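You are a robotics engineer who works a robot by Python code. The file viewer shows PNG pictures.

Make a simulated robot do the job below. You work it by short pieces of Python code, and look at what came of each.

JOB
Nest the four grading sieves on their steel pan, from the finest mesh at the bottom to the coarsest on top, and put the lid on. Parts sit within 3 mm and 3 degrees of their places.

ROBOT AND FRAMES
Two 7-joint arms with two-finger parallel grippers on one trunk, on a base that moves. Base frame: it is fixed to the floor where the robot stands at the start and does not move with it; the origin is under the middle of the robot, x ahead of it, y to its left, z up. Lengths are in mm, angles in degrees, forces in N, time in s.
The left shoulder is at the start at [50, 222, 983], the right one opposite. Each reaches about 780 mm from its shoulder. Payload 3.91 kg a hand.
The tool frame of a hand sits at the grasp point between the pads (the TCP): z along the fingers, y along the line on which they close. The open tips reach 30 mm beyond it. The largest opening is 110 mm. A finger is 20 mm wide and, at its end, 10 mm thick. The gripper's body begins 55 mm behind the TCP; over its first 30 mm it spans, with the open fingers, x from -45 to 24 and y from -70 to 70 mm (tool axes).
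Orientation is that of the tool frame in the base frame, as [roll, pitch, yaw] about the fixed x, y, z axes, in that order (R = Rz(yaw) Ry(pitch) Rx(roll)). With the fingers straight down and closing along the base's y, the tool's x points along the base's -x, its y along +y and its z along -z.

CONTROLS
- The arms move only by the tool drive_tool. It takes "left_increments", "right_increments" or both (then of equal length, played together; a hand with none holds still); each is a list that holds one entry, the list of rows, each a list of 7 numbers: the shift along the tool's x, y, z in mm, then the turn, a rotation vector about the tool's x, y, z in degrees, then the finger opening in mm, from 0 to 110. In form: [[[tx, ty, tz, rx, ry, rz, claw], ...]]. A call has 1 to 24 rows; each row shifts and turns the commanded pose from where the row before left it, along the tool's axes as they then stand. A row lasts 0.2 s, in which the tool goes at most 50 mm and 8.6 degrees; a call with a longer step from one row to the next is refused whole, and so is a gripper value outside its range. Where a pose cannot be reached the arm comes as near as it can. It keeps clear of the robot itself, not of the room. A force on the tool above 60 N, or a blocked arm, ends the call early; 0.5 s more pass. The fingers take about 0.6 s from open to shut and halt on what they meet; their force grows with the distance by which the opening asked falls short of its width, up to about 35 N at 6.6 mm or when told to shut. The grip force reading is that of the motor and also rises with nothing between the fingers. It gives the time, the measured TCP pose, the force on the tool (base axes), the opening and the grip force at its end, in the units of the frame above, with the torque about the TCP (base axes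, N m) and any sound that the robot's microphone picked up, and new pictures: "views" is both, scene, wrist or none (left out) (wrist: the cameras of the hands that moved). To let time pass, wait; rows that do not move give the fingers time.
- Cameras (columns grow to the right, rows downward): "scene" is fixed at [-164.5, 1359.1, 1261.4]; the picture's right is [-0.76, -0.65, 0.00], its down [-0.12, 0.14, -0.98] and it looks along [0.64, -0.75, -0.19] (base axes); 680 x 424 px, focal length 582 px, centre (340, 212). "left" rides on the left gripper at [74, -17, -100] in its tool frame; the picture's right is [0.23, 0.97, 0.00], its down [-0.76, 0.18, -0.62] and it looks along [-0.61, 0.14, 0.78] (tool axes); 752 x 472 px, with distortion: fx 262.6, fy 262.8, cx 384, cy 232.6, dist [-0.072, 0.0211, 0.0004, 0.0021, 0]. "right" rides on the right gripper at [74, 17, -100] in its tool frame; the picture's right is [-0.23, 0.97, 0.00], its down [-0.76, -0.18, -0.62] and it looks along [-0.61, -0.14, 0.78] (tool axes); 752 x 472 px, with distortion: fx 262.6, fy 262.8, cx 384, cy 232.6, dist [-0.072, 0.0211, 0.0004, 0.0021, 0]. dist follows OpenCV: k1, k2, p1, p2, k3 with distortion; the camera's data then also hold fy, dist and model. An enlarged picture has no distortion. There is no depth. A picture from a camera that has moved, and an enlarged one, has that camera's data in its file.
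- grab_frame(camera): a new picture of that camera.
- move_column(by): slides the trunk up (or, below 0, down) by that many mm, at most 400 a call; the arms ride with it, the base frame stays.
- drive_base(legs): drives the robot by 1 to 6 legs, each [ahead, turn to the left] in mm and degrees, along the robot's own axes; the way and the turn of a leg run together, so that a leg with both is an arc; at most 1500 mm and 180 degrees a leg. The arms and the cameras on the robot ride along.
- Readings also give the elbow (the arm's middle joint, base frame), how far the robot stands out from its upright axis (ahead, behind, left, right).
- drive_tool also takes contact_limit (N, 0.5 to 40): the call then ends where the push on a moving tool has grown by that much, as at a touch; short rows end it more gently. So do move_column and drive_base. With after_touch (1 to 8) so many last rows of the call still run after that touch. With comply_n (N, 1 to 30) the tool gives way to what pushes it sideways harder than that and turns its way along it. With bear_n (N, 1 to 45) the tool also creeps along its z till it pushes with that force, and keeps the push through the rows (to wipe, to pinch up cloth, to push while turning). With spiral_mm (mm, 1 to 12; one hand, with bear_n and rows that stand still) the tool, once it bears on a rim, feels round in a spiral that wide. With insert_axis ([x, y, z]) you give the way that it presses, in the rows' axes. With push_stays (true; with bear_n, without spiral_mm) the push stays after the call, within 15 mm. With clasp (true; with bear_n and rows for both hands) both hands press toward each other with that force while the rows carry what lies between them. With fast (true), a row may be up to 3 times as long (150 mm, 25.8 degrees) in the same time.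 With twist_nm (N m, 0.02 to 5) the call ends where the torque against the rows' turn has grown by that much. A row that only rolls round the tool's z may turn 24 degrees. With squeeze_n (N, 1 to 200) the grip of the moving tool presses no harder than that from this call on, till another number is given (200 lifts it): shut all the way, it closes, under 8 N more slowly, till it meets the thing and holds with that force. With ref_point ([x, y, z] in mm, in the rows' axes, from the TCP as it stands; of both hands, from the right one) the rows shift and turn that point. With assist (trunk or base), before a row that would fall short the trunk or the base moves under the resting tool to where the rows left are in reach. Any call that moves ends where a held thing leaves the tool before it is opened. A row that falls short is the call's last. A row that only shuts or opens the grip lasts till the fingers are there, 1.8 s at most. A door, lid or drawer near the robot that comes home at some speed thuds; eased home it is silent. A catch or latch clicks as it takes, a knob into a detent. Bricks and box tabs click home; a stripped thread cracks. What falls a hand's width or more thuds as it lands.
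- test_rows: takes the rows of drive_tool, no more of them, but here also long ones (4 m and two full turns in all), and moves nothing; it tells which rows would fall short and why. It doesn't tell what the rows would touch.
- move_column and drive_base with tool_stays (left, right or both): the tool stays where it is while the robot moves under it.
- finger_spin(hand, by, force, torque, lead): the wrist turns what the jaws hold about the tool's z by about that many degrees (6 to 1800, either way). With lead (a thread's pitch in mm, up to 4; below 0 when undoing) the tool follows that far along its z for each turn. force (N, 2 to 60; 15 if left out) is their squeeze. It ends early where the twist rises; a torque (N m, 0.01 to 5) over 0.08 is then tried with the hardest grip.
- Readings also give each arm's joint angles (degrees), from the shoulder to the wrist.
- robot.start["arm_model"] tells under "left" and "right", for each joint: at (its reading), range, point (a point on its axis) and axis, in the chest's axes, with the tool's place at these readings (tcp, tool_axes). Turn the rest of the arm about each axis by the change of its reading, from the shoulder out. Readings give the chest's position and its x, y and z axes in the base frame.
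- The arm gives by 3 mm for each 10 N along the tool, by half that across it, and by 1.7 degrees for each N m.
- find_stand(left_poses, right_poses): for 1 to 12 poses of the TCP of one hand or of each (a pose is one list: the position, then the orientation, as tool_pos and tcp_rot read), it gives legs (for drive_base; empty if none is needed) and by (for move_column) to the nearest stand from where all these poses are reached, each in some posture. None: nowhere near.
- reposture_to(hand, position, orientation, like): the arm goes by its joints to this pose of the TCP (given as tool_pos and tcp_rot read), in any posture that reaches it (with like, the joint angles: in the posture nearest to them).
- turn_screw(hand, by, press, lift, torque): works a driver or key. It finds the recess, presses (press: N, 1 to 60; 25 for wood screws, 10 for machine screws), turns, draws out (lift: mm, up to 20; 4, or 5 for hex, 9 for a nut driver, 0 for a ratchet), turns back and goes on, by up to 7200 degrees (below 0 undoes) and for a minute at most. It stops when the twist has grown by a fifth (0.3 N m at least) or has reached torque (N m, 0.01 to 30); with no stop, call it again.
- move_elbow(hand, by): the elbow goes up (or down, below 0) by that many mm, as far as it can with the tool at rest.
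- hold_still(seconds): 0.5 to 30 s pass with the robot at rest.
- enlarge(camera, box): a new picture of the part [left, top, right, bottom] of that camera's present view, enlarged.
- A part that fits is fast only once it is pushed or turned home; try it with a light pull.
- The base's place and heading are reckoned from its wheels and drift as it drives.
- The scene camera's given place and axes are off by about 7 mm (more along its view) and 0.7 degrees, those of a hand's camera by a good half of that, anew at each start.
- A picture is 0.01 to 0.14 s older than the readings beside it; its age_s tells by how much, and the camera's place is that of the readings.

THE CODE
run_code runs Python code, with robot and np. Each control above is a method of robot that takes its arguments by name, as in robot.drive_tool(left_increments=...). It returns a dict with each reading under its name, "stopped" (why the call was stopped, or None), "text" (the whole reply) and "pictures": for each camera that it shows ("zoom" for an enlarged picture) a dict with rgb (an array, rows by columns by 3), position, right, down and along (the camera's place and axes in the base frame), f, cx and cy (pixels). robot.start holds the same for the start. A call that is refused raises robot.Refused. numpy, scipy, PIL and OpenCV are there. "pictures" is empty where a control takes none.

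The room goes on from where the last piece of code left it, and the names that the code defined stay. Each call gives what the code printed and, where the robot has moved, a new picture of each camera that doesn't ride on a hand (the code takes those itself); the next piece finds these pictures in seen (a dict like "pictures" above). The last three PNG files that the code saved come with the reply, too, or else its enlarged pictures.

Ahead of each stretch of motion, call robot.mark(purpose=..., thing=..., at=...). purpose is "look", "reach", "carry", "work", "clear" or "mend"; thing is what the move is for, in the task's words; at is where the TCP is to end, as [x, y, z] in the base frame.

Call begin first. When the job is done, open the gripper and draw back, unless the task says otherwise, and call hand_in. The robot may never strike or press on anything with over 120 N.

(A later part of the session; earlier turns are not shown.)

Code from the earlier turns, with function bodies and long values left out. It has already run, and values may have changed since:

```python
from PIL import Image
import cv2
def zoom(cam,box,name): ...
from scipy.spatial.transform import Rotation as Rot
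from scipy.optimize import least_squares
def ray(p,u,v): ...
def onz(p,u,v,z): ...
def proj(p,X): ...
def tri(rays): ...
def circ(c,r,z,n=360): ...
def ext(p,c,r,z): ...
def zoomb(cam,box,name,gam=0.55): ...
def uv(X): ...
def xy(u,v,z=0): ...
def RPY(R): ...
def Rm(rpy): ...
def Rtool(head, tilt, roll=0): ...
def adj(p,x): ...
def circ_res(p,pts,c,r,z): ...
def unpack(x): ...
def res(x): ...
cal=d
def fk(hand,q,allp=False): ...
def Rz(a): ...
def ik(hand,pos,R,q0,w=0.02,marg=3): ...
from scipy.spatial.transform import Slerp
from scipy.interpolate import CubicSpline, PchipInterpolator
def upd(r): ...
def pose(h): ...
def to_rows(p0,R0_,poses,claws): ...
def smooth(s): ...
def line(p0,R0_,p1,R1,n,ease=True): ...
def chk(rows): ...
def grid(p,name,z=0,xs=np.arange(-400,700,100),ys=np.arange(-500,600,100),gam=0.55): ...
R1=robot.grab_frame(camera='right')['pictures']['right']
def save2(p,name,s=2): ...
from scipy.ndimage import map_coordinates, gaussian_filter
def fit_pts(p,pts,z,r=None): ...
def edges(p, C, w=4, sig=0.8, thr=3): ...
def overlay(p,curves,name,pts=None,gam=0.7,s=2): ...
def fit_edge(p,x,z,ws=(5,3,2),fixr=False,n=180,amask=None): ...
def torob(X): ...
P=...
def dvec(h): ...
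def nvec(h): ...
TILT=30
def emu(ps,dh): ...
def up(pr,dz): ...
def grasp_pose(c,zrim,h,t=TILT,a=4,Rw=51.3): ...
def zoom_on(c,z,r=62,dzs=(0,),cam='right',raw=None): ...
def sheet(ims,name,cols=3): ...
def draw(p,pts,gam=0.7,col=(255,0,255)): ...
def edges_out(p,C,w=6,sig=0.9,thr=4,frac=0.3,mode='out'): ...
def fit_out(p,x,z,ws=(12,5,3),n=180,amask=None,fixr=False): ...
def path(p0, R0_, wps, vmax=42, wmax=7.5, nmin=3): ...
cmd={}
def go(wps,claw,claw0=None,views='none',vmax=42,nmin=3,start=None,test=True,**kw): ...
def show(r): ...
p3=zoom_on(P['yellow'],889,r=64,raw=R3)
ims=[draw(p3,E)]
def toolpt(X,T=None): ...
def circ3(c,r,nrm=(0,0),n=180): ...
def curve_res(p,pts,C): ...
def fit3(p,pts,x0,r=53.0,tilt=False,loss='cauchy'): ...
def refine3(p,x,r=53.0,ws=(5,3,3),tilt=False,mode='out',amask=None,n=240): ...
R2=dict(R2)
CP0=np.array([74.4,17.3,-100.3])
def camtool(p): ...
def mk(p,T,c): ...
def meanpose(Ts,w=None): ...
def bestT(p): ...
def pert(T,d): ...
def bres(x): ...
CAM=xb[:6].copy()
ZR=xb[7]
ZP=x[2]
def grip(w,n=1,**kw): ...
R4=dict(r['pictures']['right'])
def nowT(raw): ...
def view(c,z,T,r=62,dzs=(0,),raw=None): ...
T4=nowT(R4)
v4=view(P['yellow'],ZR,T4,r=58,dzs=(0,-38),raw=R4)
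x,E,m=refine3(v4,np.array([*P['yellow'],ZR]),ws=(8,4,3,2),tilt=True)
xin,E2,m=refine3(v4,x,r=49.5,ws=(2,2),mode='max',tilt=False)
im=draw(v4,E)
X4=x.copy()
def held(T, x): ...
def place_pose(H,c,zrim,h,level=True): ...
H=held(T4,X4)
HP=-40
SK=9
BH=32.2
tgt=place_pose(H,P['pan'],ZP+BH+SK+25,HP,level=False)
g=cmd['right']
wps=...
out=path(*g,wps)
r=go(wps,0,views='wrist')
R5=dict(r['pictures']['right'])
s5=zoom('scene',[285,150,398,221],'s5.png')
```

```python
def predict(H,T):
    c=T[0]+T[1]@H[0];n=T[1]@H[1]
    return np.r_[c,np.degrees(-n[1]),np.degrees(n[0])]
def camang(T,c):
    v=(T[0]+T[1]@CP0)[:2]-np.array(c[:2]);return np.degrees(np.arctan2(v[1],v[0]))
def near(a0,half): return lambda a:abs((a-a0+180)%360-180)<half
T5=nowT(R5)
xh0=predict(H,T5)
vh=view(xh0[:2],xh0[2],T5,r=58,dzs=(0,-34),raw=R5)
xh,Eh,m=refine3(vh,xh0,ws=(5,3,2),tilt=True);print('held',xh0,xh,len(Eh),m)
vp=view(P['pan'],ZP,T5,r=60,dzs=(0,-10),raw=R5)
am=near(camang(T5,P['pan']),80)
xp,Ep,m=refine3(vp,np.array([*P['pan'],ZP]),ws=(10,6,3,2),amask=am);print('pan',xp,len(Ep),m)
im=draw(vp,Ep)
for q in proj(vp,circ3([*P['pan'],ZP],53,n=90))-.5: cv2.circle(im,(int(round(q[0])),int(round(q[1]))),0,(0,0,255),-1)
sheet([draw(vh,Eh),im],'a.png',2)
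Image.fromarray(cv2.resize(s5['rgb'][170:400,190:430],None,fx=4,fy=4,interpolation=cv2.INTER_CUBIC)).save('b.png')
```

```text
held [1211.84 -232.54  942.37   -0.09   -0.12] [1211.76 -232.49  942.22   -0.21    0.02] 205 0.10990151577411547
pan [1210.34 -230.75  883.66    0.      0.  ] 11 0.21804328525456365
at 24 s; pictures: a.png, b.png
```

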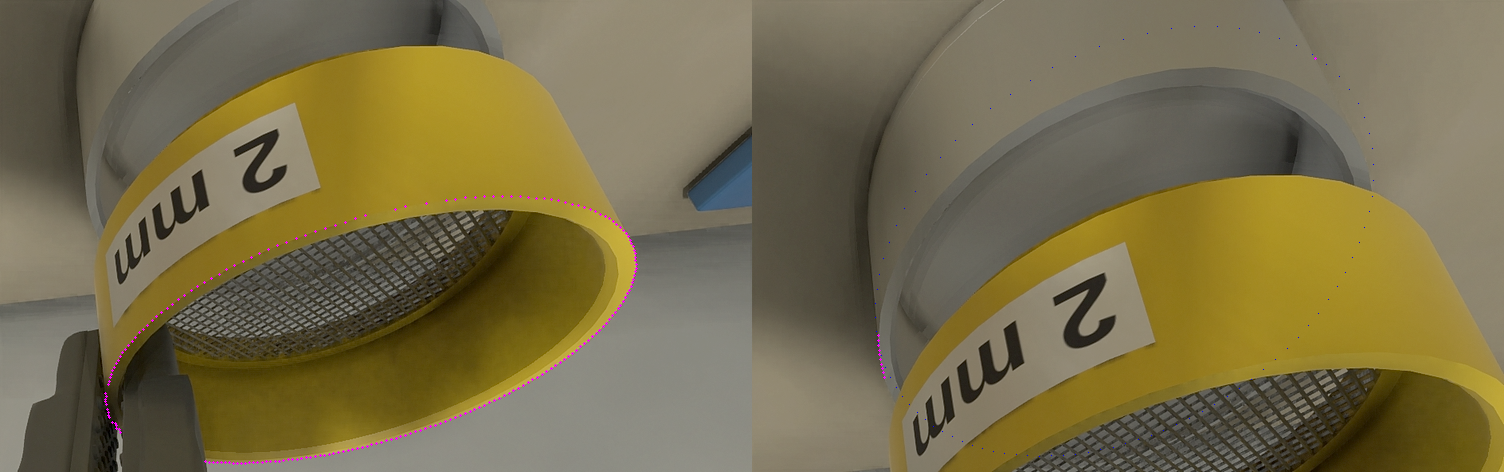

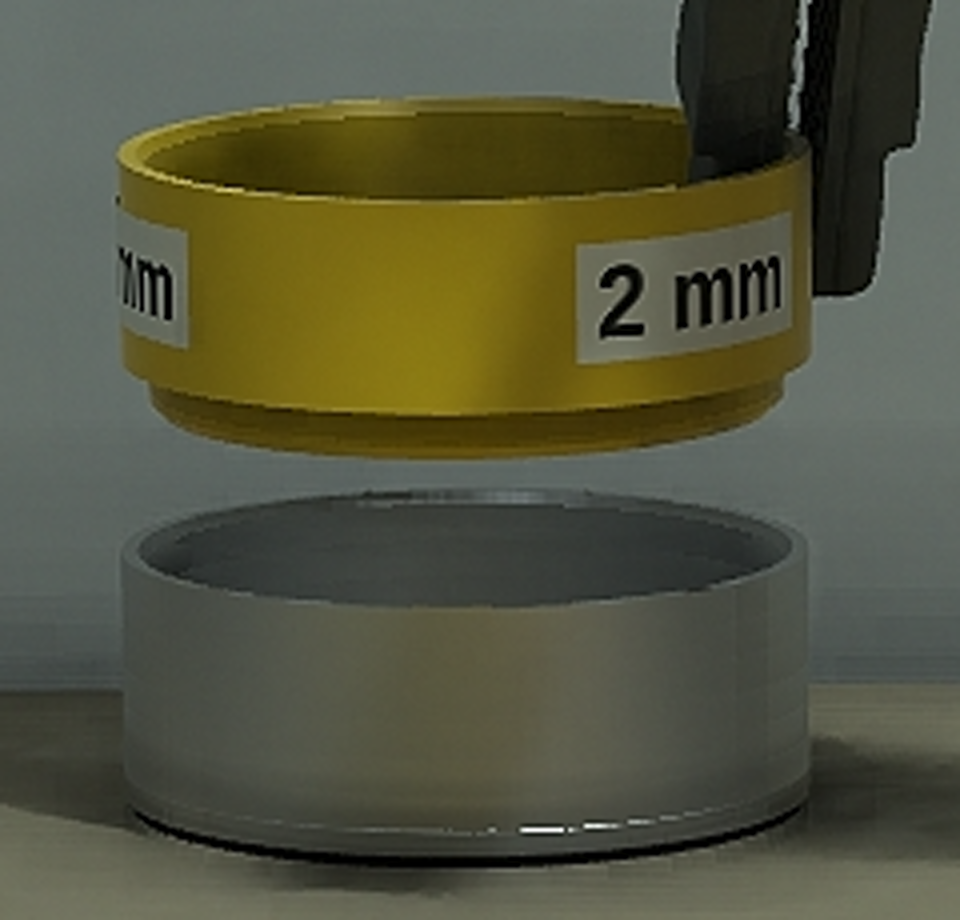

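```python
q=np.array([(1210,67),(1100,90),(1000,146),(930,220),(893,290),(886,350),(1300,86),(1350,126),(1371,180)],float)-[752,0]
x,f=fit3(vp,q,[*P['pan'],880]);print(x,f)
for rr in (52.5,53):
    xp,Ep,m=refine3(vp,x,r=rr,ws=(5,3,2),amask=near(camang(T5,P['pan']),84));print('pan',rr,xp,len(Ep),m)
xp2,Ep2,m=refine3(vp,xp,ws=(2,),amask=near(camang(T5,P['pan']),84),tilt=True);print(xp2,m)
# scene camera: turn it so that the held rim lands where the hand camera has it
def scene_fit(sp,xh,guess):
    sp=adj(sp,cal['s']);print('pred',ext(sp,xh[:2],53,xh[2]))
    return sp
sp=scene_fit(s5,xh,xp)
ey=np.array([116,813,98,200])/4+[190,190,170,170];ep=np.array([121,808,488,607])/4+[190,190,170,170]
s=least_squares(lambda y:ext(adj(sp,np.r_[0,0,0,y[0]*sp['right']+y[1]*sp['down']]),xh[:2],53,xh[2])-ey,[0,0],diff_step=1e-3,x_scale=0.1);print(s.x,s.fun)
SADJ=np.r_[0,0,0,s.x[0]*sp['right']+s.x[1]*sp['down']];sp=adj(sp,SADJ)
print('pan pred',ext(sp,xp[:2],53,xp[2]),'obs',ep)
sheet([draw(vp,Ep)],'a.png',1)
```

```text
[1215.77 -234.8   877.76    0.      0.  ] [-0.98  0.15  0.27  1.69 -0.15 -0.21  0.02 -0.3   0.69]
pan 52.5 [1216.06 -234.51  876.95    0.      0.  ] 60 0.5134806688075593
pan 53 [1213.78 -234.92  879.59    0.      0.  ] 104 0.19157272242602727
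[1213.8  -234.91  879.48    0.2     0.01] 0.17820000382384954
pred [215.03 388.57 194.06 220.16]
[ 0.   -0.07] [ 0.36 -0.36 -0.3   0.3 ]
pan pred [221.04 393.33 291.87 322.62] obs [220.25 392.   292.   321.75]
at 24 s; pictures: a.png
```

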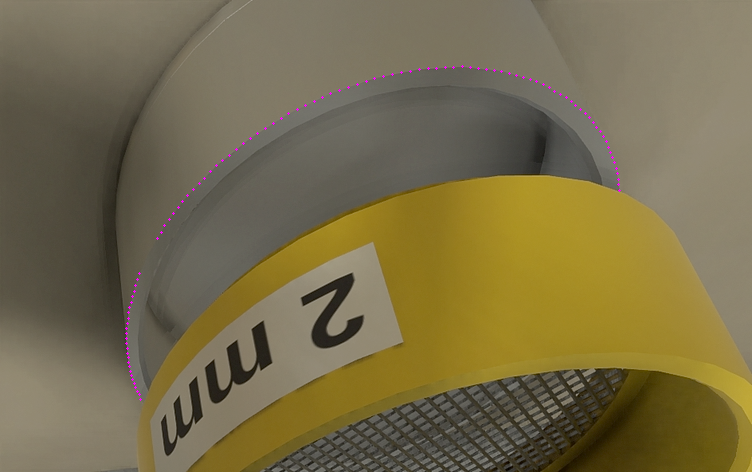

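```python
def lower(dxy,dz,limit=8,claw=0,steps=None,views='wrist',dR=None):
    p0,R0_=cmd['right'];D=-dz
    zs=steps if steps is not None else [D*0.13,D*0.29,D*0.45,D*0.6,D*0.72,D*0.82,D*0.9,D*0.96,D]
    out=[]
    for i,z in enumerate(zs):
        s=min(1,(i+1)/3)
        R=R0_ if dR is None else Rot.from_rotvec(np.radians(dR)*s).as_matrix()@R0_
        out.append((p0+np.r_[np.array(dxy)*s,-z],R))
    rows=to_rows(p0,R0_,out,[claw]*len(out))
    r=upd(robot.drive_tool(right_increments=[rows+[[0,0,0,0,0,0,claw]]*2],contact_limit=limit,views=views))
    cmd['right']=out[-1] if r['stopped'] is None else pose('right')
    show(r);return r
P['pan']=np.array([1213.9,-234.8]);ZP=879.6
dxy=P['pan']-xh[:2];dz=ZP+BH-xh[2]-0.8;print(dxy,dz)
r=lower(dxy,dz)
R6=dict(r['pictures']['right']);R6['tool']=pose('right');save2(R6,'R6.png')
s6=zoom('scene',[285,150,398,221],'s6.png')
Image.fromarray(cv2.resize(s6['rgb'][170:400,190:430],None,fx=4,fy=4,interpolation=cv2.INTER_CUBIC)).save('s6.png')
```

```text
[ 2.14 -2.31] -31.215709513680554
t 26.2 stopped None pos [1176.  -267.6  917.8] err [ 0.66 -0.11  1.48] [-0.13  0.11 -0.2 ] F [0.6, -0.7, 3.0] M [0.14, 0.01, -0.06] w 4.9 35.1
  q [118.4, 88.3, -128.7, 55.1, -109.8, 65.8, -118.7] elb [822.8, -254.5, 1119.0] chest [384.6, 39.6, 1119.6]
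  > right joints allow a turn about the tool's z of: [290.0, -50.0]
s6.png {'position': array([-164.5, 1359.1, 1261.4]), 'right': array([-0.76, -0.65,  0.  ]), 'down': array([-0.12,  0.14, -0.98]), 'along': array([ 0.64, -0.75, -0.19]), 'f': 3478.4, 'cx': 331.0, 'cy': 370.3, 'age_s': 0.093} (424, 680, 3)
at 26 s; pictures: scene, R6.png, s6.png
```

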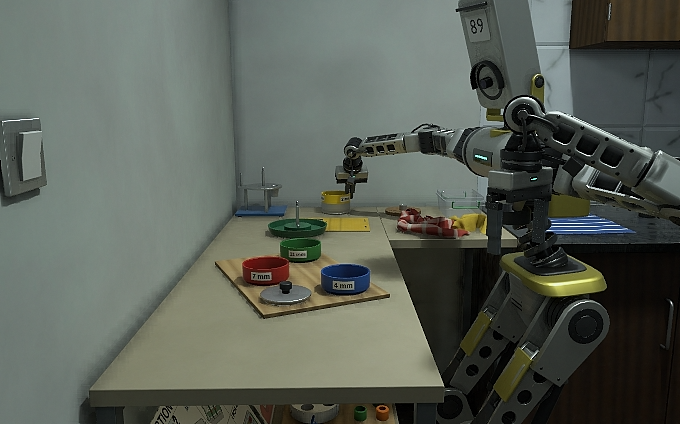

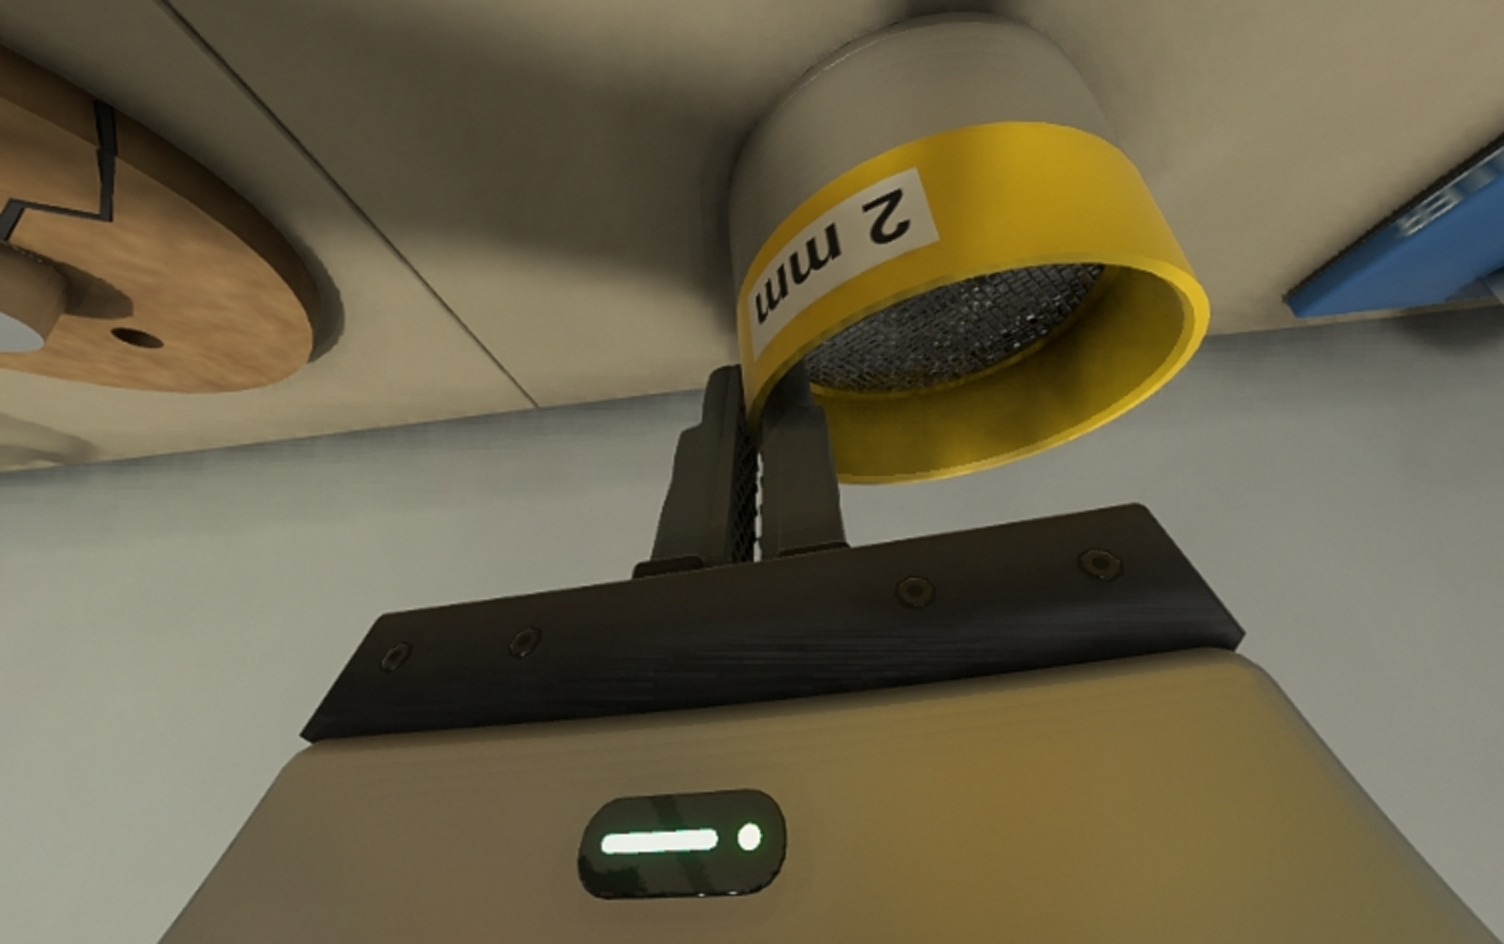

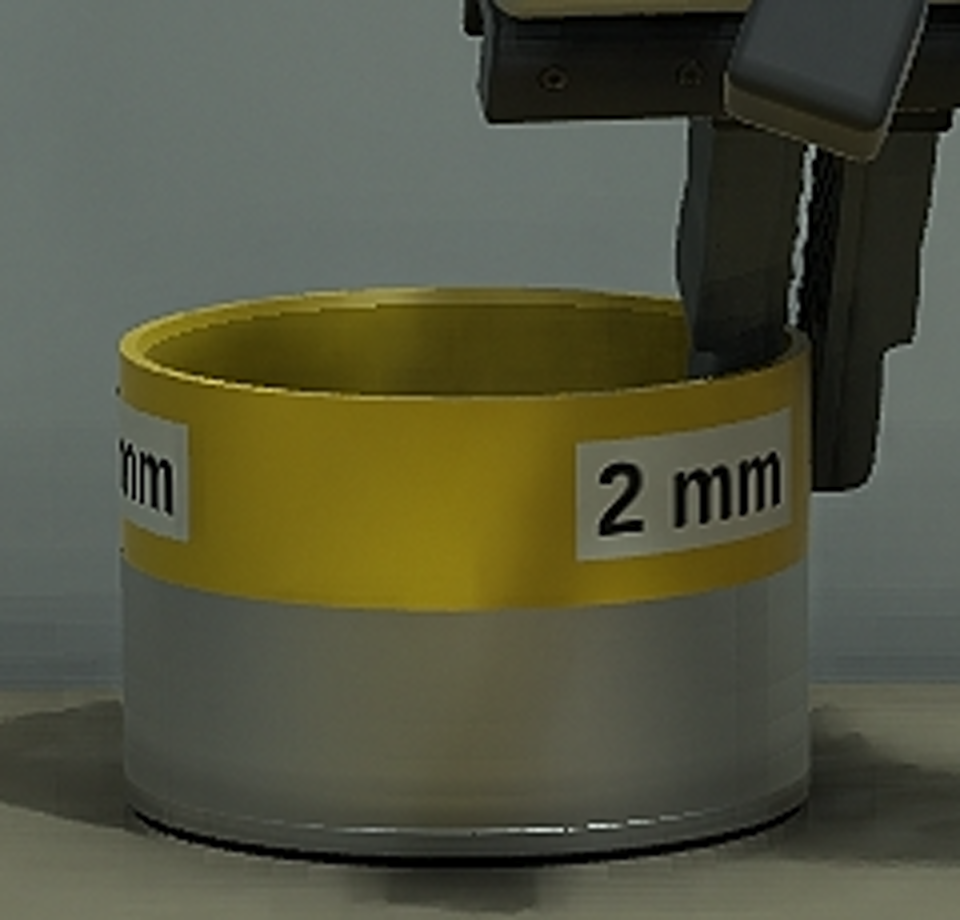

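```python
def release_and_lift(dz=52,claw=26):
    g=cmd['right'];tg=up(g,dz)
    robot.mark(purpose='clear',thing=CUR,at=[float(v) for v in tg[0]])
    out=[g,up(g,dz*0.2),up(g,dz*0.6),tg]
    rows=to_rows(*g,out,[claw]*4)
    r=upd(robot.drive_tool(right_increments=[rows],views='wrist'));cmd['right']=tg;show(r)
    raw=dict(r['pictures']['right']);raw['tool']=pose('right');return raw
def measure(raw,c,z,ws=(10,5,3,2),tilt=False,name=None):
    T=nowT(raw);v=view(c,z,T,r=63,raw=raw)
    x,E,m=refine3(v,np.array([*c,z]),ws=ws,tilt=tilt);print('rim',x,len(E),round(m,2))
    return x,draw(v,E),T
CUR='2 mm sieve'
R7=release_and_lift()
x7,im7,T7=measure(R7,P['pan'],ZP+BH,tilt=True)
gB=grasp_pose(P['blue'],ZR,45,a=6)
robot.mark(purpose='reach',thing='4 mm sieve',at=[float(v) for v in gB[0]])
g=cmd['right']
wps=[(g[0]+[-60,60,35],Rtool(HP+8,TILT)),(np.array([900,80,1015.]),Rtool(5,TILT)),(up(gB,60)[0]+[35,-55,30],Rtool(38,TILT)),up(gB,60)]
r=go(wps,26,views='wrist',vmax=45)
R8=dict(r['pictures']['right']);R8['tool']=pose('right')
x8,im8,T8=measure(R8,P['blue'],ZR,tilt=True)
sheet([im7,im8],'a.png',2)
```

```text
t 27.8 stopped None pos [1175.2 -268.3  968.4] err [-0.14 -0.81  0.08] [-0.13  0.11 -0.2 ] F [0.0, 0.0, 0.3] M [0.02, -0.02, -0.01] w 25.7 0.2
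  q [123.5, 89.1, -121.3, 55.7, -115.7, 75.0, -122.9] elb [817.1, -255.9, 1120.0] chest [384.9, 39.6, 1119.6]
  > right joints allow a turn about the tool's z of: [290.0, -40.0]
rim [1213.35 -235.51  912.38    0.03   -0.07] 217 0.1
rows (21, np.float64(45.6), np.float64(4.6))
t 32.4 stopped None pos [642.4 394.6 955.4] err [-0.18 -0.56  0.02] [-0.12 -0.12 -0.  ] F [0.4, -0.3, -0.4] M [-0.02, -0.01, -0.01] w 25.7 0.0
  q [106.0, 3.9, -105.2, 101.7, -107.1, 78.8, -76.4] elb [779.3, 138.0, 1194.1] chest [384.8, 39.6, 1120.0]
  > right joints allow a turn about the tool's z of: [270.0, -90.0]
rim [614.22 437.84 889.64  -0.03   0.02] 240 0.12
at 32 s; pictures: scene, a.png
```

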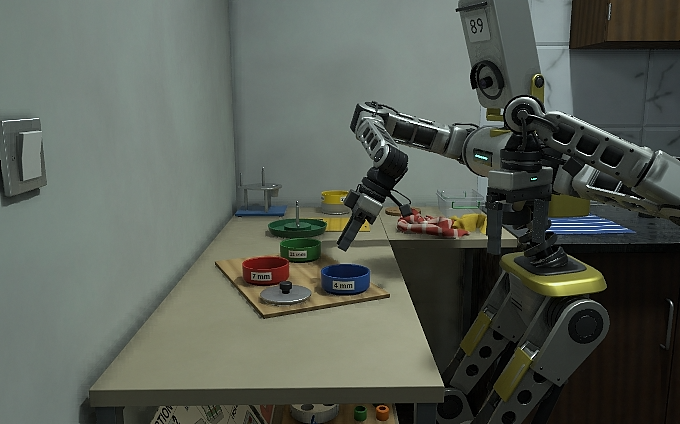

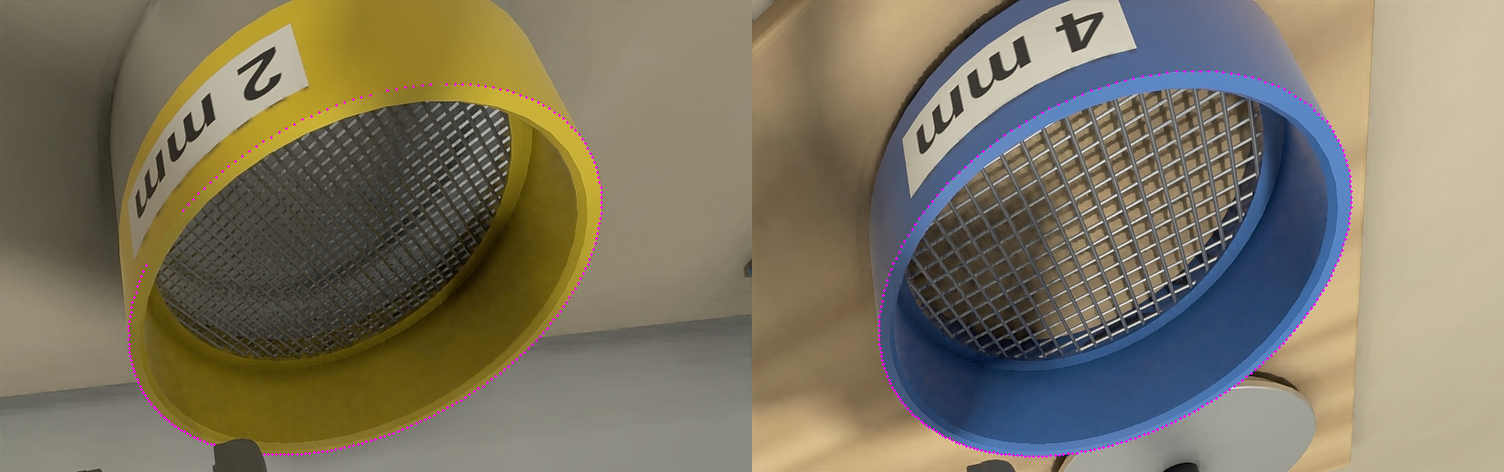

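```python
def pick(name,x,T,h):
    global CUR
    CUR=name
    cmd['right']=T
    g=grasp_pose(x[:2],x[2],h,a=6,Rw=50.1)
    robot.mark(purpose='reach',thing=name,at=[float(v) for v in g[0]])
    go([g],26,vmax=20)
    r=grip(0,views='wrist');raw=dict(r['pictures']['right']);raw['tool']=pose('right')
    assert 3<r['right_grip_width']<7
    T=nowT(raw);v=view(x[:2],x[2],T,r=58,dzs=(0,-34),raw=raw)
    xx,E,m=refine3(v,np.array(x[:3]),ws=(8,4,3,2),tilt=True);H=held(T,xx);print('held',xx,len(E),m,H)
    return H,draw(v,E)
def hover_measure(H,c,ztop,raw):
    T=nowT(raw);xh0=predict(H,T)
    vh=view(xh0[:2],xh0[2],T,r=58,dzs=(0,-34),raw=raw)
    xh,Eh,m=refine3(vh,xh0,ws=(5,3,2),tilt=True);print('held',xh0,xh,len(Eh),m)
    vp=view(c,ztop,T,r=60,dzs=(0,-10),raw=raw)
    xp,Ep,m=refine3(vp,np.array([*c,ztop]),ws=(10,6,3,2),amask=near(camang(T,c),84));print('top',xp,len(Ep),m)
    return xh,xp,[draw(vh,Eh),draw(vp,Ep)],T
def side(name,box=(285,130,398,201),crop=None):
    p=robot.enlarge(camera='scene',box=list(box))['pictures']['zoom'];Image.fromarray(p['rgb']).save(name);return p
HB,imB=pick('4 mm sieve',x8,T8,45)
STK=x7[:2].copy();ZT=x7[2]
tgt=place_pose(HB,STK,ZT+BH+30,HP,level=False)
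g=cmd['right']
wps=[up(g,58),(np.array([720,310,1020.]),Rtool(33,TILT)),(np.array([930,50,1050.]),Rtool(0,TILT)),(tgt[0]+[-50,55,50],Rtool(HP+6,TILT)),tgt]
robot.mark(purpose='carry',thing='4 mm sieve onto the 2 mm sieve',at=[float(v) for v in up(tgt,-30)[0]])
r=go(wps,0,views='wrist',vmax=44)
R9=dict(r['pictures']['right']);R9['tool']=pose('right')
xh,xp,ims,T9=hover_measure(HB,STK,ZT,R9)
sheet([imB]+ims,'a.png',2);s9=side('s.png',(280,150,393,221))
```

```text
rows (5, np.float64(17.6), np.float64(0.0))
t 33.8 stopped None pos [643.7 396.7 895.7] err [0.59 0.82 0.06] [-0.06 -0.06  0.05] F [0.2, 0.3, -0.7] M [0.03, -0.02, -0.01] w 25.7 0.0
  q [99.9, 2.2, -110.8, 100.2, -114.3, 74.9, -72.7] elb [776.7, 147.9, 1163.0] chest [384.8, 39.6, 1120.0]
  > right joints allow a turn about the tool's z of: [280.0, -100.0]
t 34.4 stopped None pos [643.4 396.  896.8] err [0.29 0.12 1.16] [-0.12 -0.12 -0.  ] F [-0.8, -0.4, 0.7] M [-0.03, -0.01, 0.0] w 4.7 35.2
  q [100.0, 2.2, -110.8, 100.2, -114.1, 75.0, -72.8] elb [776.7, 147.9, 1163.0] chest [384.8, 39.6, 1120.0]
  > right joints allow a turn about the tool's z of: [280.0, -100.0]
held [613.84 437.06 889.62  -0.13   0.05] 209 0.13887882233421342 (array([-3.93, 49.64,  9.86]), array([-0.5 , -0.  , -0.86]))
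rows (25, np.float64(48.9), np.float64(4.2))
Traceback (most recent call last):
  File "code36", line 29, in <module>
    r=go(wps,0,views='wrist',vmax=44)
  File "code24", line 50, in go
    assert n<=24
           ^^^^^
AssertionError
at 34 s; pictures: scene, 138_zoom.png
```

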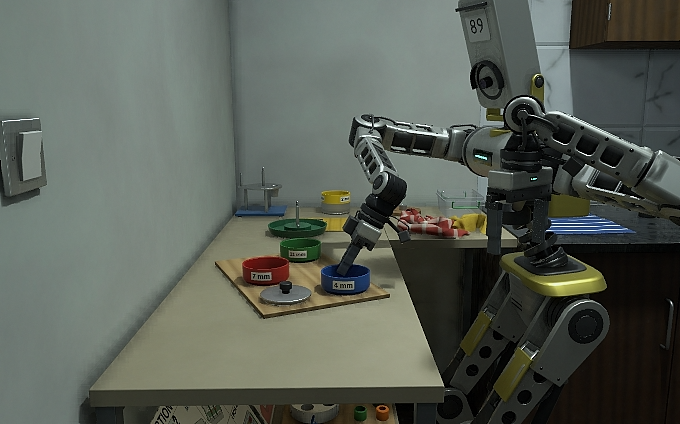

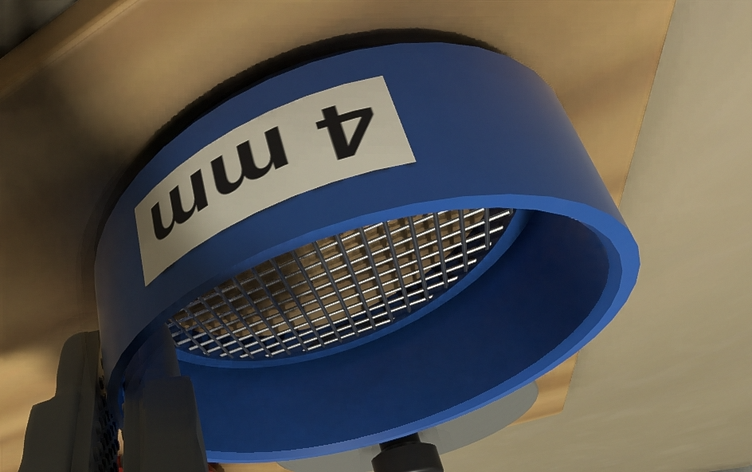

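```python
def path(p0,R0_,wps,vmax=42,wmax=7.5,nmin=3):
    ps=[p0]+[w[0] for w in wps];Rs=[R0_]+[w[1] for w in wps]
    L=[max(np.linalg.norm(ps[i+1]-ps[i])/vmax,np.degrees(Rot.from_matrix(Rs[i].T@Rs[i+1]).magnitude())/wmax,1e-3) for i in range(len(wps))]
    T=np.r_[0,np.cumsum(L)];f=PchipInterpolator(T,np.array(ps));sl=Slerp(T,Rot.from_matrix(Rs))
    tt=np.linspace(0,T[-1],800);rr=sl(tt)
    ds=np.maximum(np.linalg.norm(np.diff(f(tt),axis=0),axis=1)/vmax,np.degrees((rr[:-1].inv()*rr[1:]).magnitude())/wmax)+1e-9
    S=np.r_[0,np.cumsum(ds)]
    n=max(nmin,int(np.ceil(S[-1]+1.6)))
    w=np.ones(n);w[0]=w[-1]=0.4
    if n>4: w[1]=w[-2]=0.8
    t=np.clip(np.interp(np.cumsum(w)/w.sum()*S[-1],S,tt),0,T[-1])
    return [(f(k),sl(k).as_matrix()) for k in t]
r=go(wps,0,views='wrist',vmax=45)
R9=dict(r['pictures']['right']);R9['tool']=pose('right')
xh,xp,ims,T9=hover_measure(HB,STK,ZT,R9)
sheet(ims,'a.png',2);s9=side('s.png',(280,150,393,221))
```

```text
rows (23, np.float64(44.5), np.float64(4.9))
t 39.4 stopped None pos [1176.7 -268.9  977.6] err [ 1.64 -0.72 -3.55] [-0.2   0.03 -0.  ] F [-0.1, 0.1, -1.5] M [0.0, 0.04, 0.0] w 4.6 34.9
  q [113.5, 88.9, -108.5, 55.2, -117.1, 76.7, -124.3] elb [819.6, -258.7, 1122.9] chest [385.1, 39.1, 1117.8]
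  > right joints allow a turn about the tool's z of: [290.0, -40.0]
held [1213.86 -235.85  972.35   -0.06    0.1 ] [1214.04 -235.88  972.26   -0.06    0.08] 188 0.10095130665230777
top [1215.58 -236.88  909.87    0.      0.  ] 62 0.7043621098993436
at 39 s; pictures: scene, a.png, s.png
```

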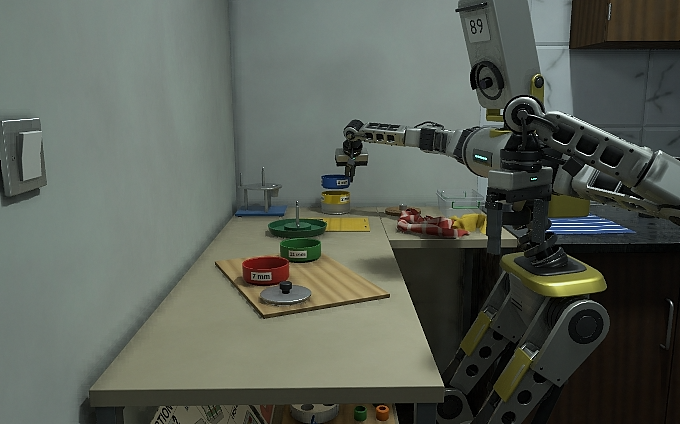

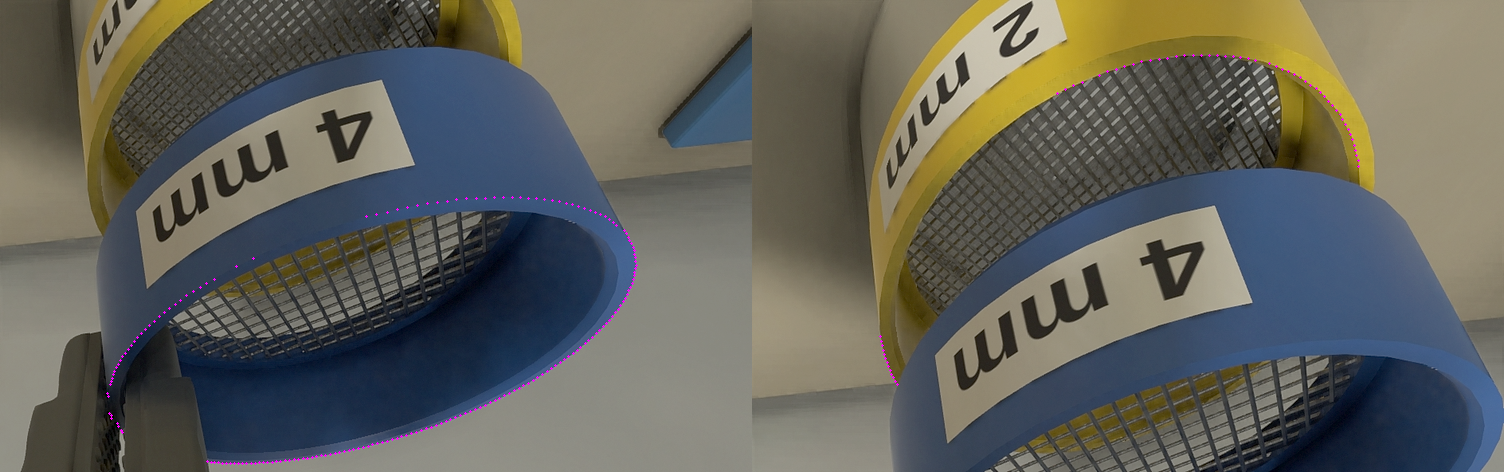

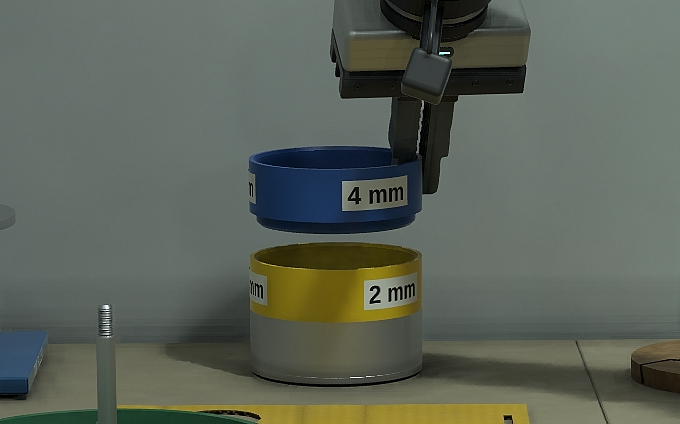

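```python
# rim profile from the clean view of the blue sieve
v8=view(x8[:2],x8[2],T8,r=63,raw=R8) if False else None
q3=mk(p3,bestT(p3),CAM);x3,E,m=refine3(q3,np.array([915.5,445.5,889.4]),ws=(5,3,2),tilt=True)
def prof(p,x,rs,dz,am):
    im=gaussian_filter(p['rgb'].astype(float),(0.8,0.8,0));a=np.arange(240)*1.5;out=[]
    G=np.sqrt(sum(np.gradient(im,axis=k)**2 for k in (0,1)).sum(-1))
    for r_ in rs:
        q=proj(p,circ3(x[:3]+[0,0,dz],r_,x[3:5],240))[am(a)]
        out.append(np.median(map_coordinates(G,[q[:,1]-.5,q[:,0]-.5],order=1)))
    return np.array(out)
rs=np.arange(48,54,.25);a0=camang(bestT(p3),x3)
print(rs);print(prof(q3,x3,rs,0,near(a0,50)));print(prof(q3,x3,rs,0,near(a0+90,20)));print(prof(q3,x3,rs,0,near(a0+180,40)))
def search(p,x0,am,rng=(4,4,4),radii=(53,50.8),clip=12):
    im=gaussian_filter(p['rgb'].astype(float),(1.5,1.5,0));gy,gx=np.gradient(im,axis=(0,1))
    a=np.arange(120)*3.;best=[]
    base=[circ3([0,0,0],r_,n=120) for r_ in radii];m=am(a);Ns=[]
    for C in base:
        q=proj(p,C+x0[:3]);t=np.roll(q,-1,0)-np.roll(q,1,0);t/=np.linalg.norm(t,axis=1)[:,None];Ns.append(np.stack([t[:,1],-t[:,0]],-1)[m])
    D=np.stack(np.meshgrid(*[np.arange(-r_,r_+.01,.4) for r_ in rng],indexing='ij'),-1).reshape(-1,3);sc=np.zeros(len(D));Hh,W=im.shape[:2]
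    for C,N in zip(base,Ns):
        q=proj(p,(C[m][None]+x0[:3]+D[:,None]).reshape(-1,3)).reshape(len(D),-1,2)
        u=np.clip(q[...,0].astype(int),0,W-1);v=np.clip(q[...,1].astype(int),0,Hh-1)
        g=np.linalg.norm(gx[v,u]*N[None,:,0,None]+gy[v,u]*N[None,:,1,None],axis=-1)
        sc+=np.sqrt(np.minimum(g,clip)).mean(1)
    return x0[:3]+D[sc.argmax()]
def top_measure(raw,T,c,ztop):
    vp=view(c,ztop,T,r=60,dzs=(0,-10),raw=raw);am=near(camang(T,c),82)
    x=search(vp,np.array([*c,ztop]),am);print('search',x)
    xp,Ep,m=refine3(vp,x,ws=(3,2),amask=am);print('top',xp,len(Ep),m)
    return xp,draw(vp,Ep)
xp,im=top_measure(R9,T9,STK,ZT);Image.fromarray(im).save('a.png')
```

```text
[48.   48.25 48.5  48.75 49.   49.25 49.5  49.75 50.   50.25 50.5  50.75 51.   51.25 51.5  51.75 52.   52.25 52.5  52.75 53.   53.25 53.5  53.75]
[12.48 10.13  8.61 10.3  11.8  10.6  10.   14.19 16.08 36.72 54.02 13.45  2.67  0.63  0.59  0.58  0.59  0.6   1.61  9.36 28.88 10.15  1.58  0.99]
[ 3.65  5.52  4.08  3.11  1.73  1.16  0.89  0.93  1.63  4.51  6.79  4.32  1.71  0.9   0.89  0.91  1.6   3.27  7.04 12.27 15.98 12.37  6.86  3.19]
[ 1.8   1.36  1.04  0.76  0.72  0.86  1.51  3.28  6.24  9.25 10.41  9.11  6.55  4.1   4.22  6.67 10.55 15.47 21.73 28.02 31.15 28.74 22.29 15.08]
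search [1212.95 -234.31  911.98]
top [1213.02 -234.32  911.72    0.      0.  ] 101 0.1930447337398687
at 39 s; pictures: a.png
```

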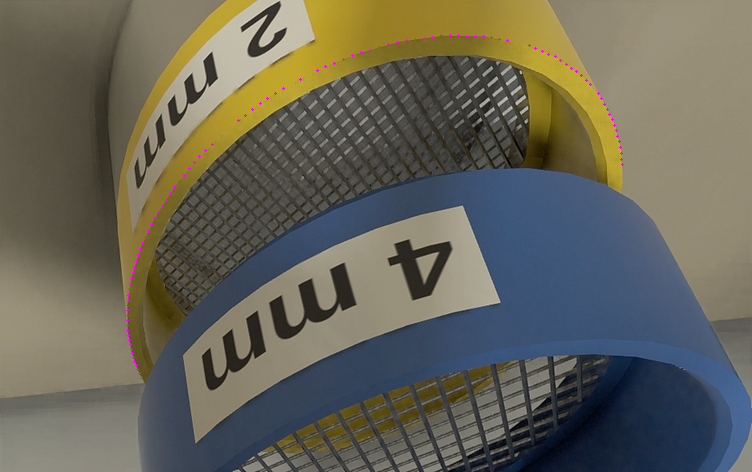

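```python
fr=robot.grab_frame(camera='right')['pictures']['right'];print(camtool(fr)[0],camtool(R9)[0],cmd['right'][0])
dxy=xp[:2]-xh[:2];dz=xp[2]+BH-xh[2]-1.0;print(dxy,dz)
r=lower(dxy,dz)
R10=dict(r['pictures']['right']);R10['tool']=pose('right');Image.fromarray(R10['rgb']).save('a.png')
s10=side('s.png',(280,150,393,221))
```

```text
[1174.84 -268.3   978.33] [1174.84 -268.3   978.33] [1175.06 -268.18  981.15]
[-1.02  1.56] -29.330925843457294
t 41.8 stopped None pos [1175.5 -266.9  951. ] err [ 1.45 -0.28 -0.82] [ 0.06  0.08 -0.3 ] F [2.0, -1.7, -0.2] M [-0.07, -0.04, -0.13] w 4.6 35.0
  q [109.5, 89.3, -110.7, 56.1, -114.4, 72.5, -121.2] elb [817.0, -255.7, 1118.5] chest [385.1, 38.9, 1117.8]
  > right joints allow a turn about the tool's z of: [290.0, -50.0]
at 42 s; pictures: scene, a.png, s.png
```

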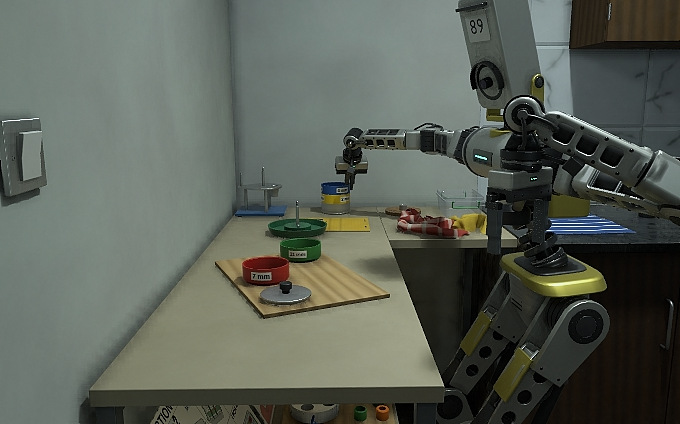

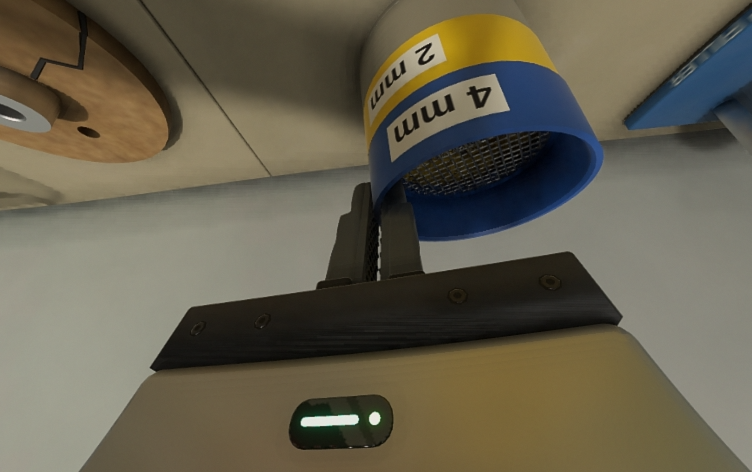

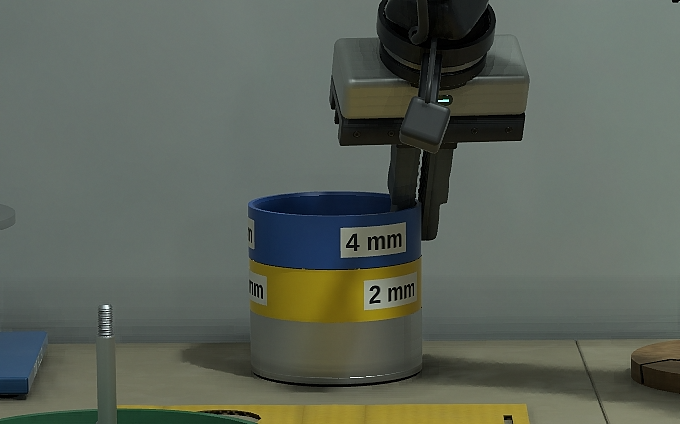

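```python
def measure(raw,c,z,tilt=True):
    T=nowT(raw);v=view(c,z,T,r=63,raw=raw)
    x=search(v,np.array([*c,z]),lambda a:a>=0,radii=(53,50.5))
    x,E,m=refine3(v,x,ws=(4,3,2),tilt=tilt);print('rim',x,len(E),round(m,2))
    return x,draw(v,E),T
R11=release_and_lift()
x11,im11,T11=measure(R11,xp[:2],xp[2]+BH)
gR=grasp_pose(P['red'],ZR,40,a=6)
robot.mark(purpose='reach',thing='7 mm sieve',at=[float(v) for v in gR[0]])
g=cmd['right']
wps=[(g[0]+[-55,65,22],Rtool(HP+8,TILT)),(np.array([960,130,1025.]),Rtool(5,TILT)),(up(gR,60)[0]+[20,-65,30],Rtool(34,TILT)),up(gR,60)]
r=go(wps,26,views='wrist',vmax=45)
R12=dict(r['pictures']['right']);R12['tool']=pose('right')
x12,im12,T12=measure(R12,P['red'],ZR)
sheet([im11,im12],'a.png',2);s=side('s.png',(280,150,393,221))
```

```text
t 43.3 stopped None pos [1176.5 -266.1 1002.1] err [ 2.45  0.52 -1.72] [0.06 0.08 0.3 ] F [0.4, 0.6, 0.9] M [-0.01, -0.02, 0.03] w 25.9 0.1
  q [114.1, 88.4, -103.8, 55.0, -119.3, 80.7, -126.5] elb [820.9, -254.2, 1125.6] chest [385.0, 39.1, 1117.7]
  > right joints allow a turn about the tool's z of: [290.0, -40.0]
rim [1213.49 -234.1   943.83   -0.02   -0.07] 230 0.1
rows (20, np.float64(44.8), np.float64(4.6))
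t 47.8 stopped None pos [818.4 458.6 956. ] err [-0.54  0.14  0.62] [-0.13  0.02 -0.05] F [0.0, 0.7, 0.3] M [0.02, -0.03, -0.03] w 25.9 0.1
  q [97.4, 10.9, -101.7, 71.4, -108.5, 72.2, -106.9] elb [807.4, 117.8, 1156.0] chest [384.9, 38.6, 1120.1]
  > right joints allow a turn about the tool's z of: [300.0, -60.0]
rim [793.78 503.45 889.25   0.06  -0.01] 240 0.11
at 48 s; pictures: scene, a.png, s.png
```

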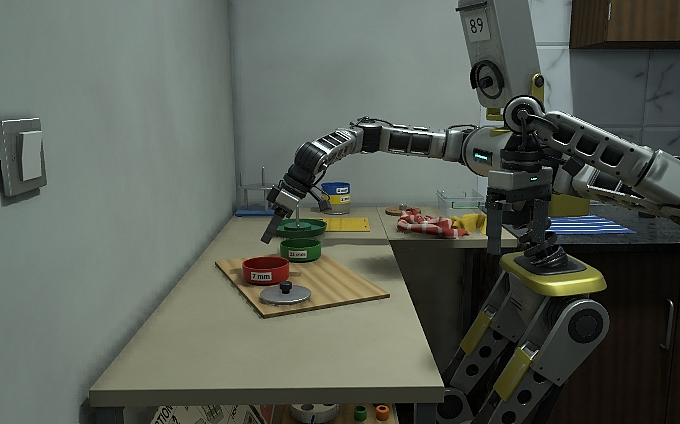

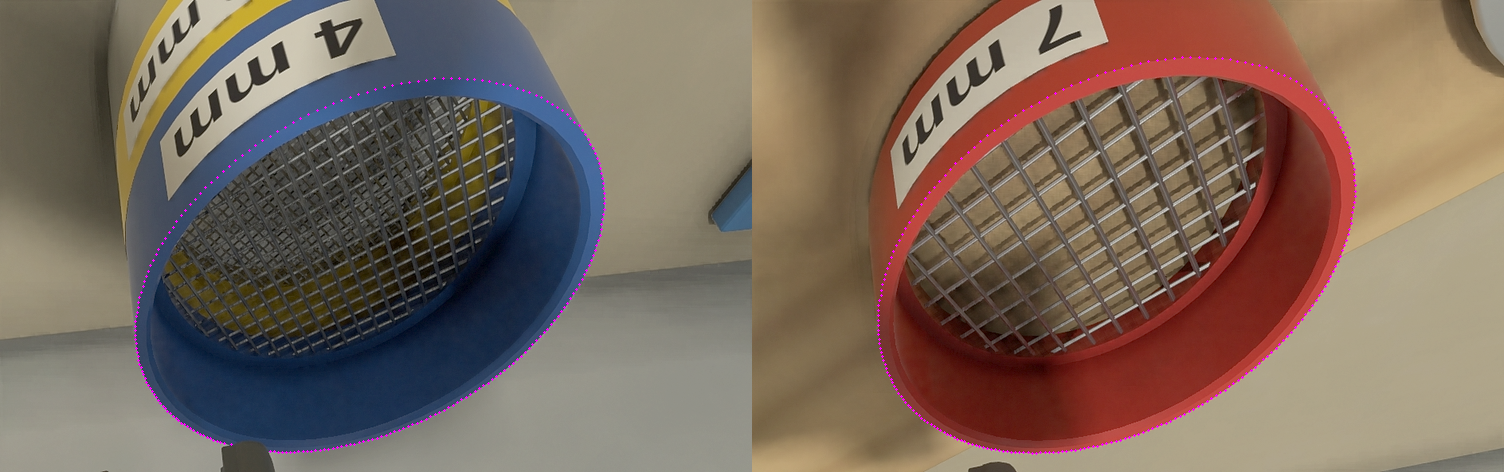

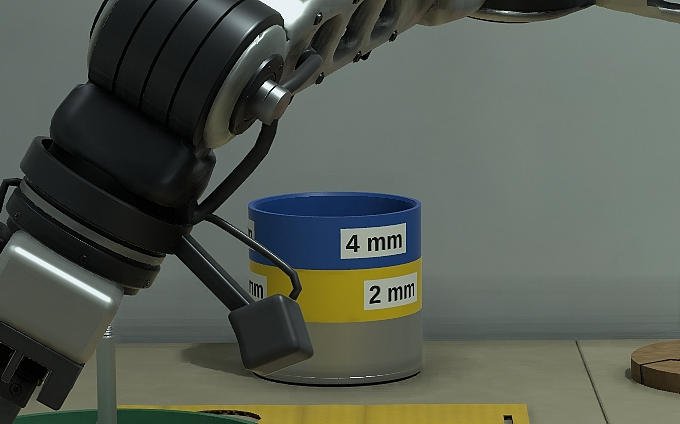

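```python
def hover_measure(H,c,ztop,raw):
    T=nowT(raw);xh0=predict(H,T)
    vh=view(xh0[:2],xh0[2],T,r=58,dzs=(0,-34),raw=raw)
    xh,Eh,m=refine3(vh,xh0,ws=(5,3,2),tilt=True);print('held',xh0,xh,len(Eh),m)
    vp=view(c,ztop,T,r=60,dzs=(0,-10),raw=raw);am=near(camang(T,c),82)
    x=search(vp,np.array([*c,ztop]),am,radii=(53,50.5));print('search',x)
    xp,Ep,m=refine3(vp,x,ws=(3,2),amask=am);print('top',xp,len(Ep),m)
    return xh,xp,[draw(vh,Eh),draw(vp,Ep)],T
HR,imR=pick('7 mm sieve',x12,T12,40)
STK=x11[:2].copy();ZT=x11[2]
tgt=place_pose(HR,STK,ZT+BH+30,HP,level=False)
g=cmd['right']
wps=[up(g,60),(np.array([865,330,1030.]),Rtool(27,TILT)),(np.array([1000,40,1070.]),Rtool(-6,TILT)),(tgt[0]+[-45,60,45],Rtool(HP+6,TILT)),tgt]
robot.mark(purpose='carry',thing='7 mm sieve onto the 4 mm sieve',at=[float(v) for v in up(tgt,-30)[0]])
r=go(wps,0,views='wrist',vmax=44)
R13=dict(r['pictures']['right']);R13['tool']=pose('right')
xh,xp,ims,T13=hover_measure(HR,STK,ZT,R13)
sheet(ims,'a.png',2);s13=side('s.png',(280,150,393,221))
```

```text
rows (5, np.float64(17.9), np.float64(0.0))
t 49.3 stopped None pos [819.2 458.3 894.1] err [ 0.29 -0.84 -1.15] [ 0.06 -0.08 -0.2 ] F [0.6, 0.5, -0.1] M [-0.01, 0.02, 0.0] w 25.9 0.0
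  q [91.6, 10.0, -105.0, 69.9, -113.3, 67.0, -103.8] elb [808.1, 123.8, 1125.6] chest [384.9, 38.6, 1120.1]
  > right joints allow a turn about the tool's z of: [300.0, -70.0]
t 49.8 stopped None pos [819.4 458.1 894. ] err [ 0.49 -1.04 -1.25] [-0.07 -0.06  0.45] F [-0.1, 0.6, 0.0] M [-0.02, -0.01, 0.01] w 5.0 34.9
  q [91.6, 10.2, -105.0, 70.1, -113.3, 66.8, -104.3] elb [806.5, 122.1, 1122.2] chest [384.9, 38.7, 1120.1]
  > right joints allow a turn about the tool's z of: [300.0, -70.0]
held [794.11 502.77 889.46   0.22   0.21] 203 0.1263393557997789 (array([-5.56, 49.58,  9.56]), array([-0.5 , -0.01, -0.87]))
rows (23, np.float64(42.7), np.float64(4.6))
t 54.8 stopped None pos [1177.9 -266.5 1008.7] err [ 3.63 -0.59 -2.83] [ 0.06  0.47 -0.05] F [-0.7, 0.2, -0.7] M [-0.02, 0.04, -0.04] w 5.0 35.3
  q [106.8, 87.4, -94.7, 53.3, -120.3, 82.1, -127.7] elb [822.6, -246.9, 1126.5] chest [385.5, 39.3, 1118.0]
  > right joints allow a turn about the tool's z of: [300.0, -40.0]
held [1215.02 -234.92 1004.46    0.3     0.1 ] [1215.   -234.84 1004.43    0.31    0.11] 196 0.08410283127222204
search [1213.09 -234.1   943.83]
top [1212.83 -233.97  944.21    0.      0.  ] 103 0.18627787189616263
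at 55 s; pictures: scene, a.png, s.png
```

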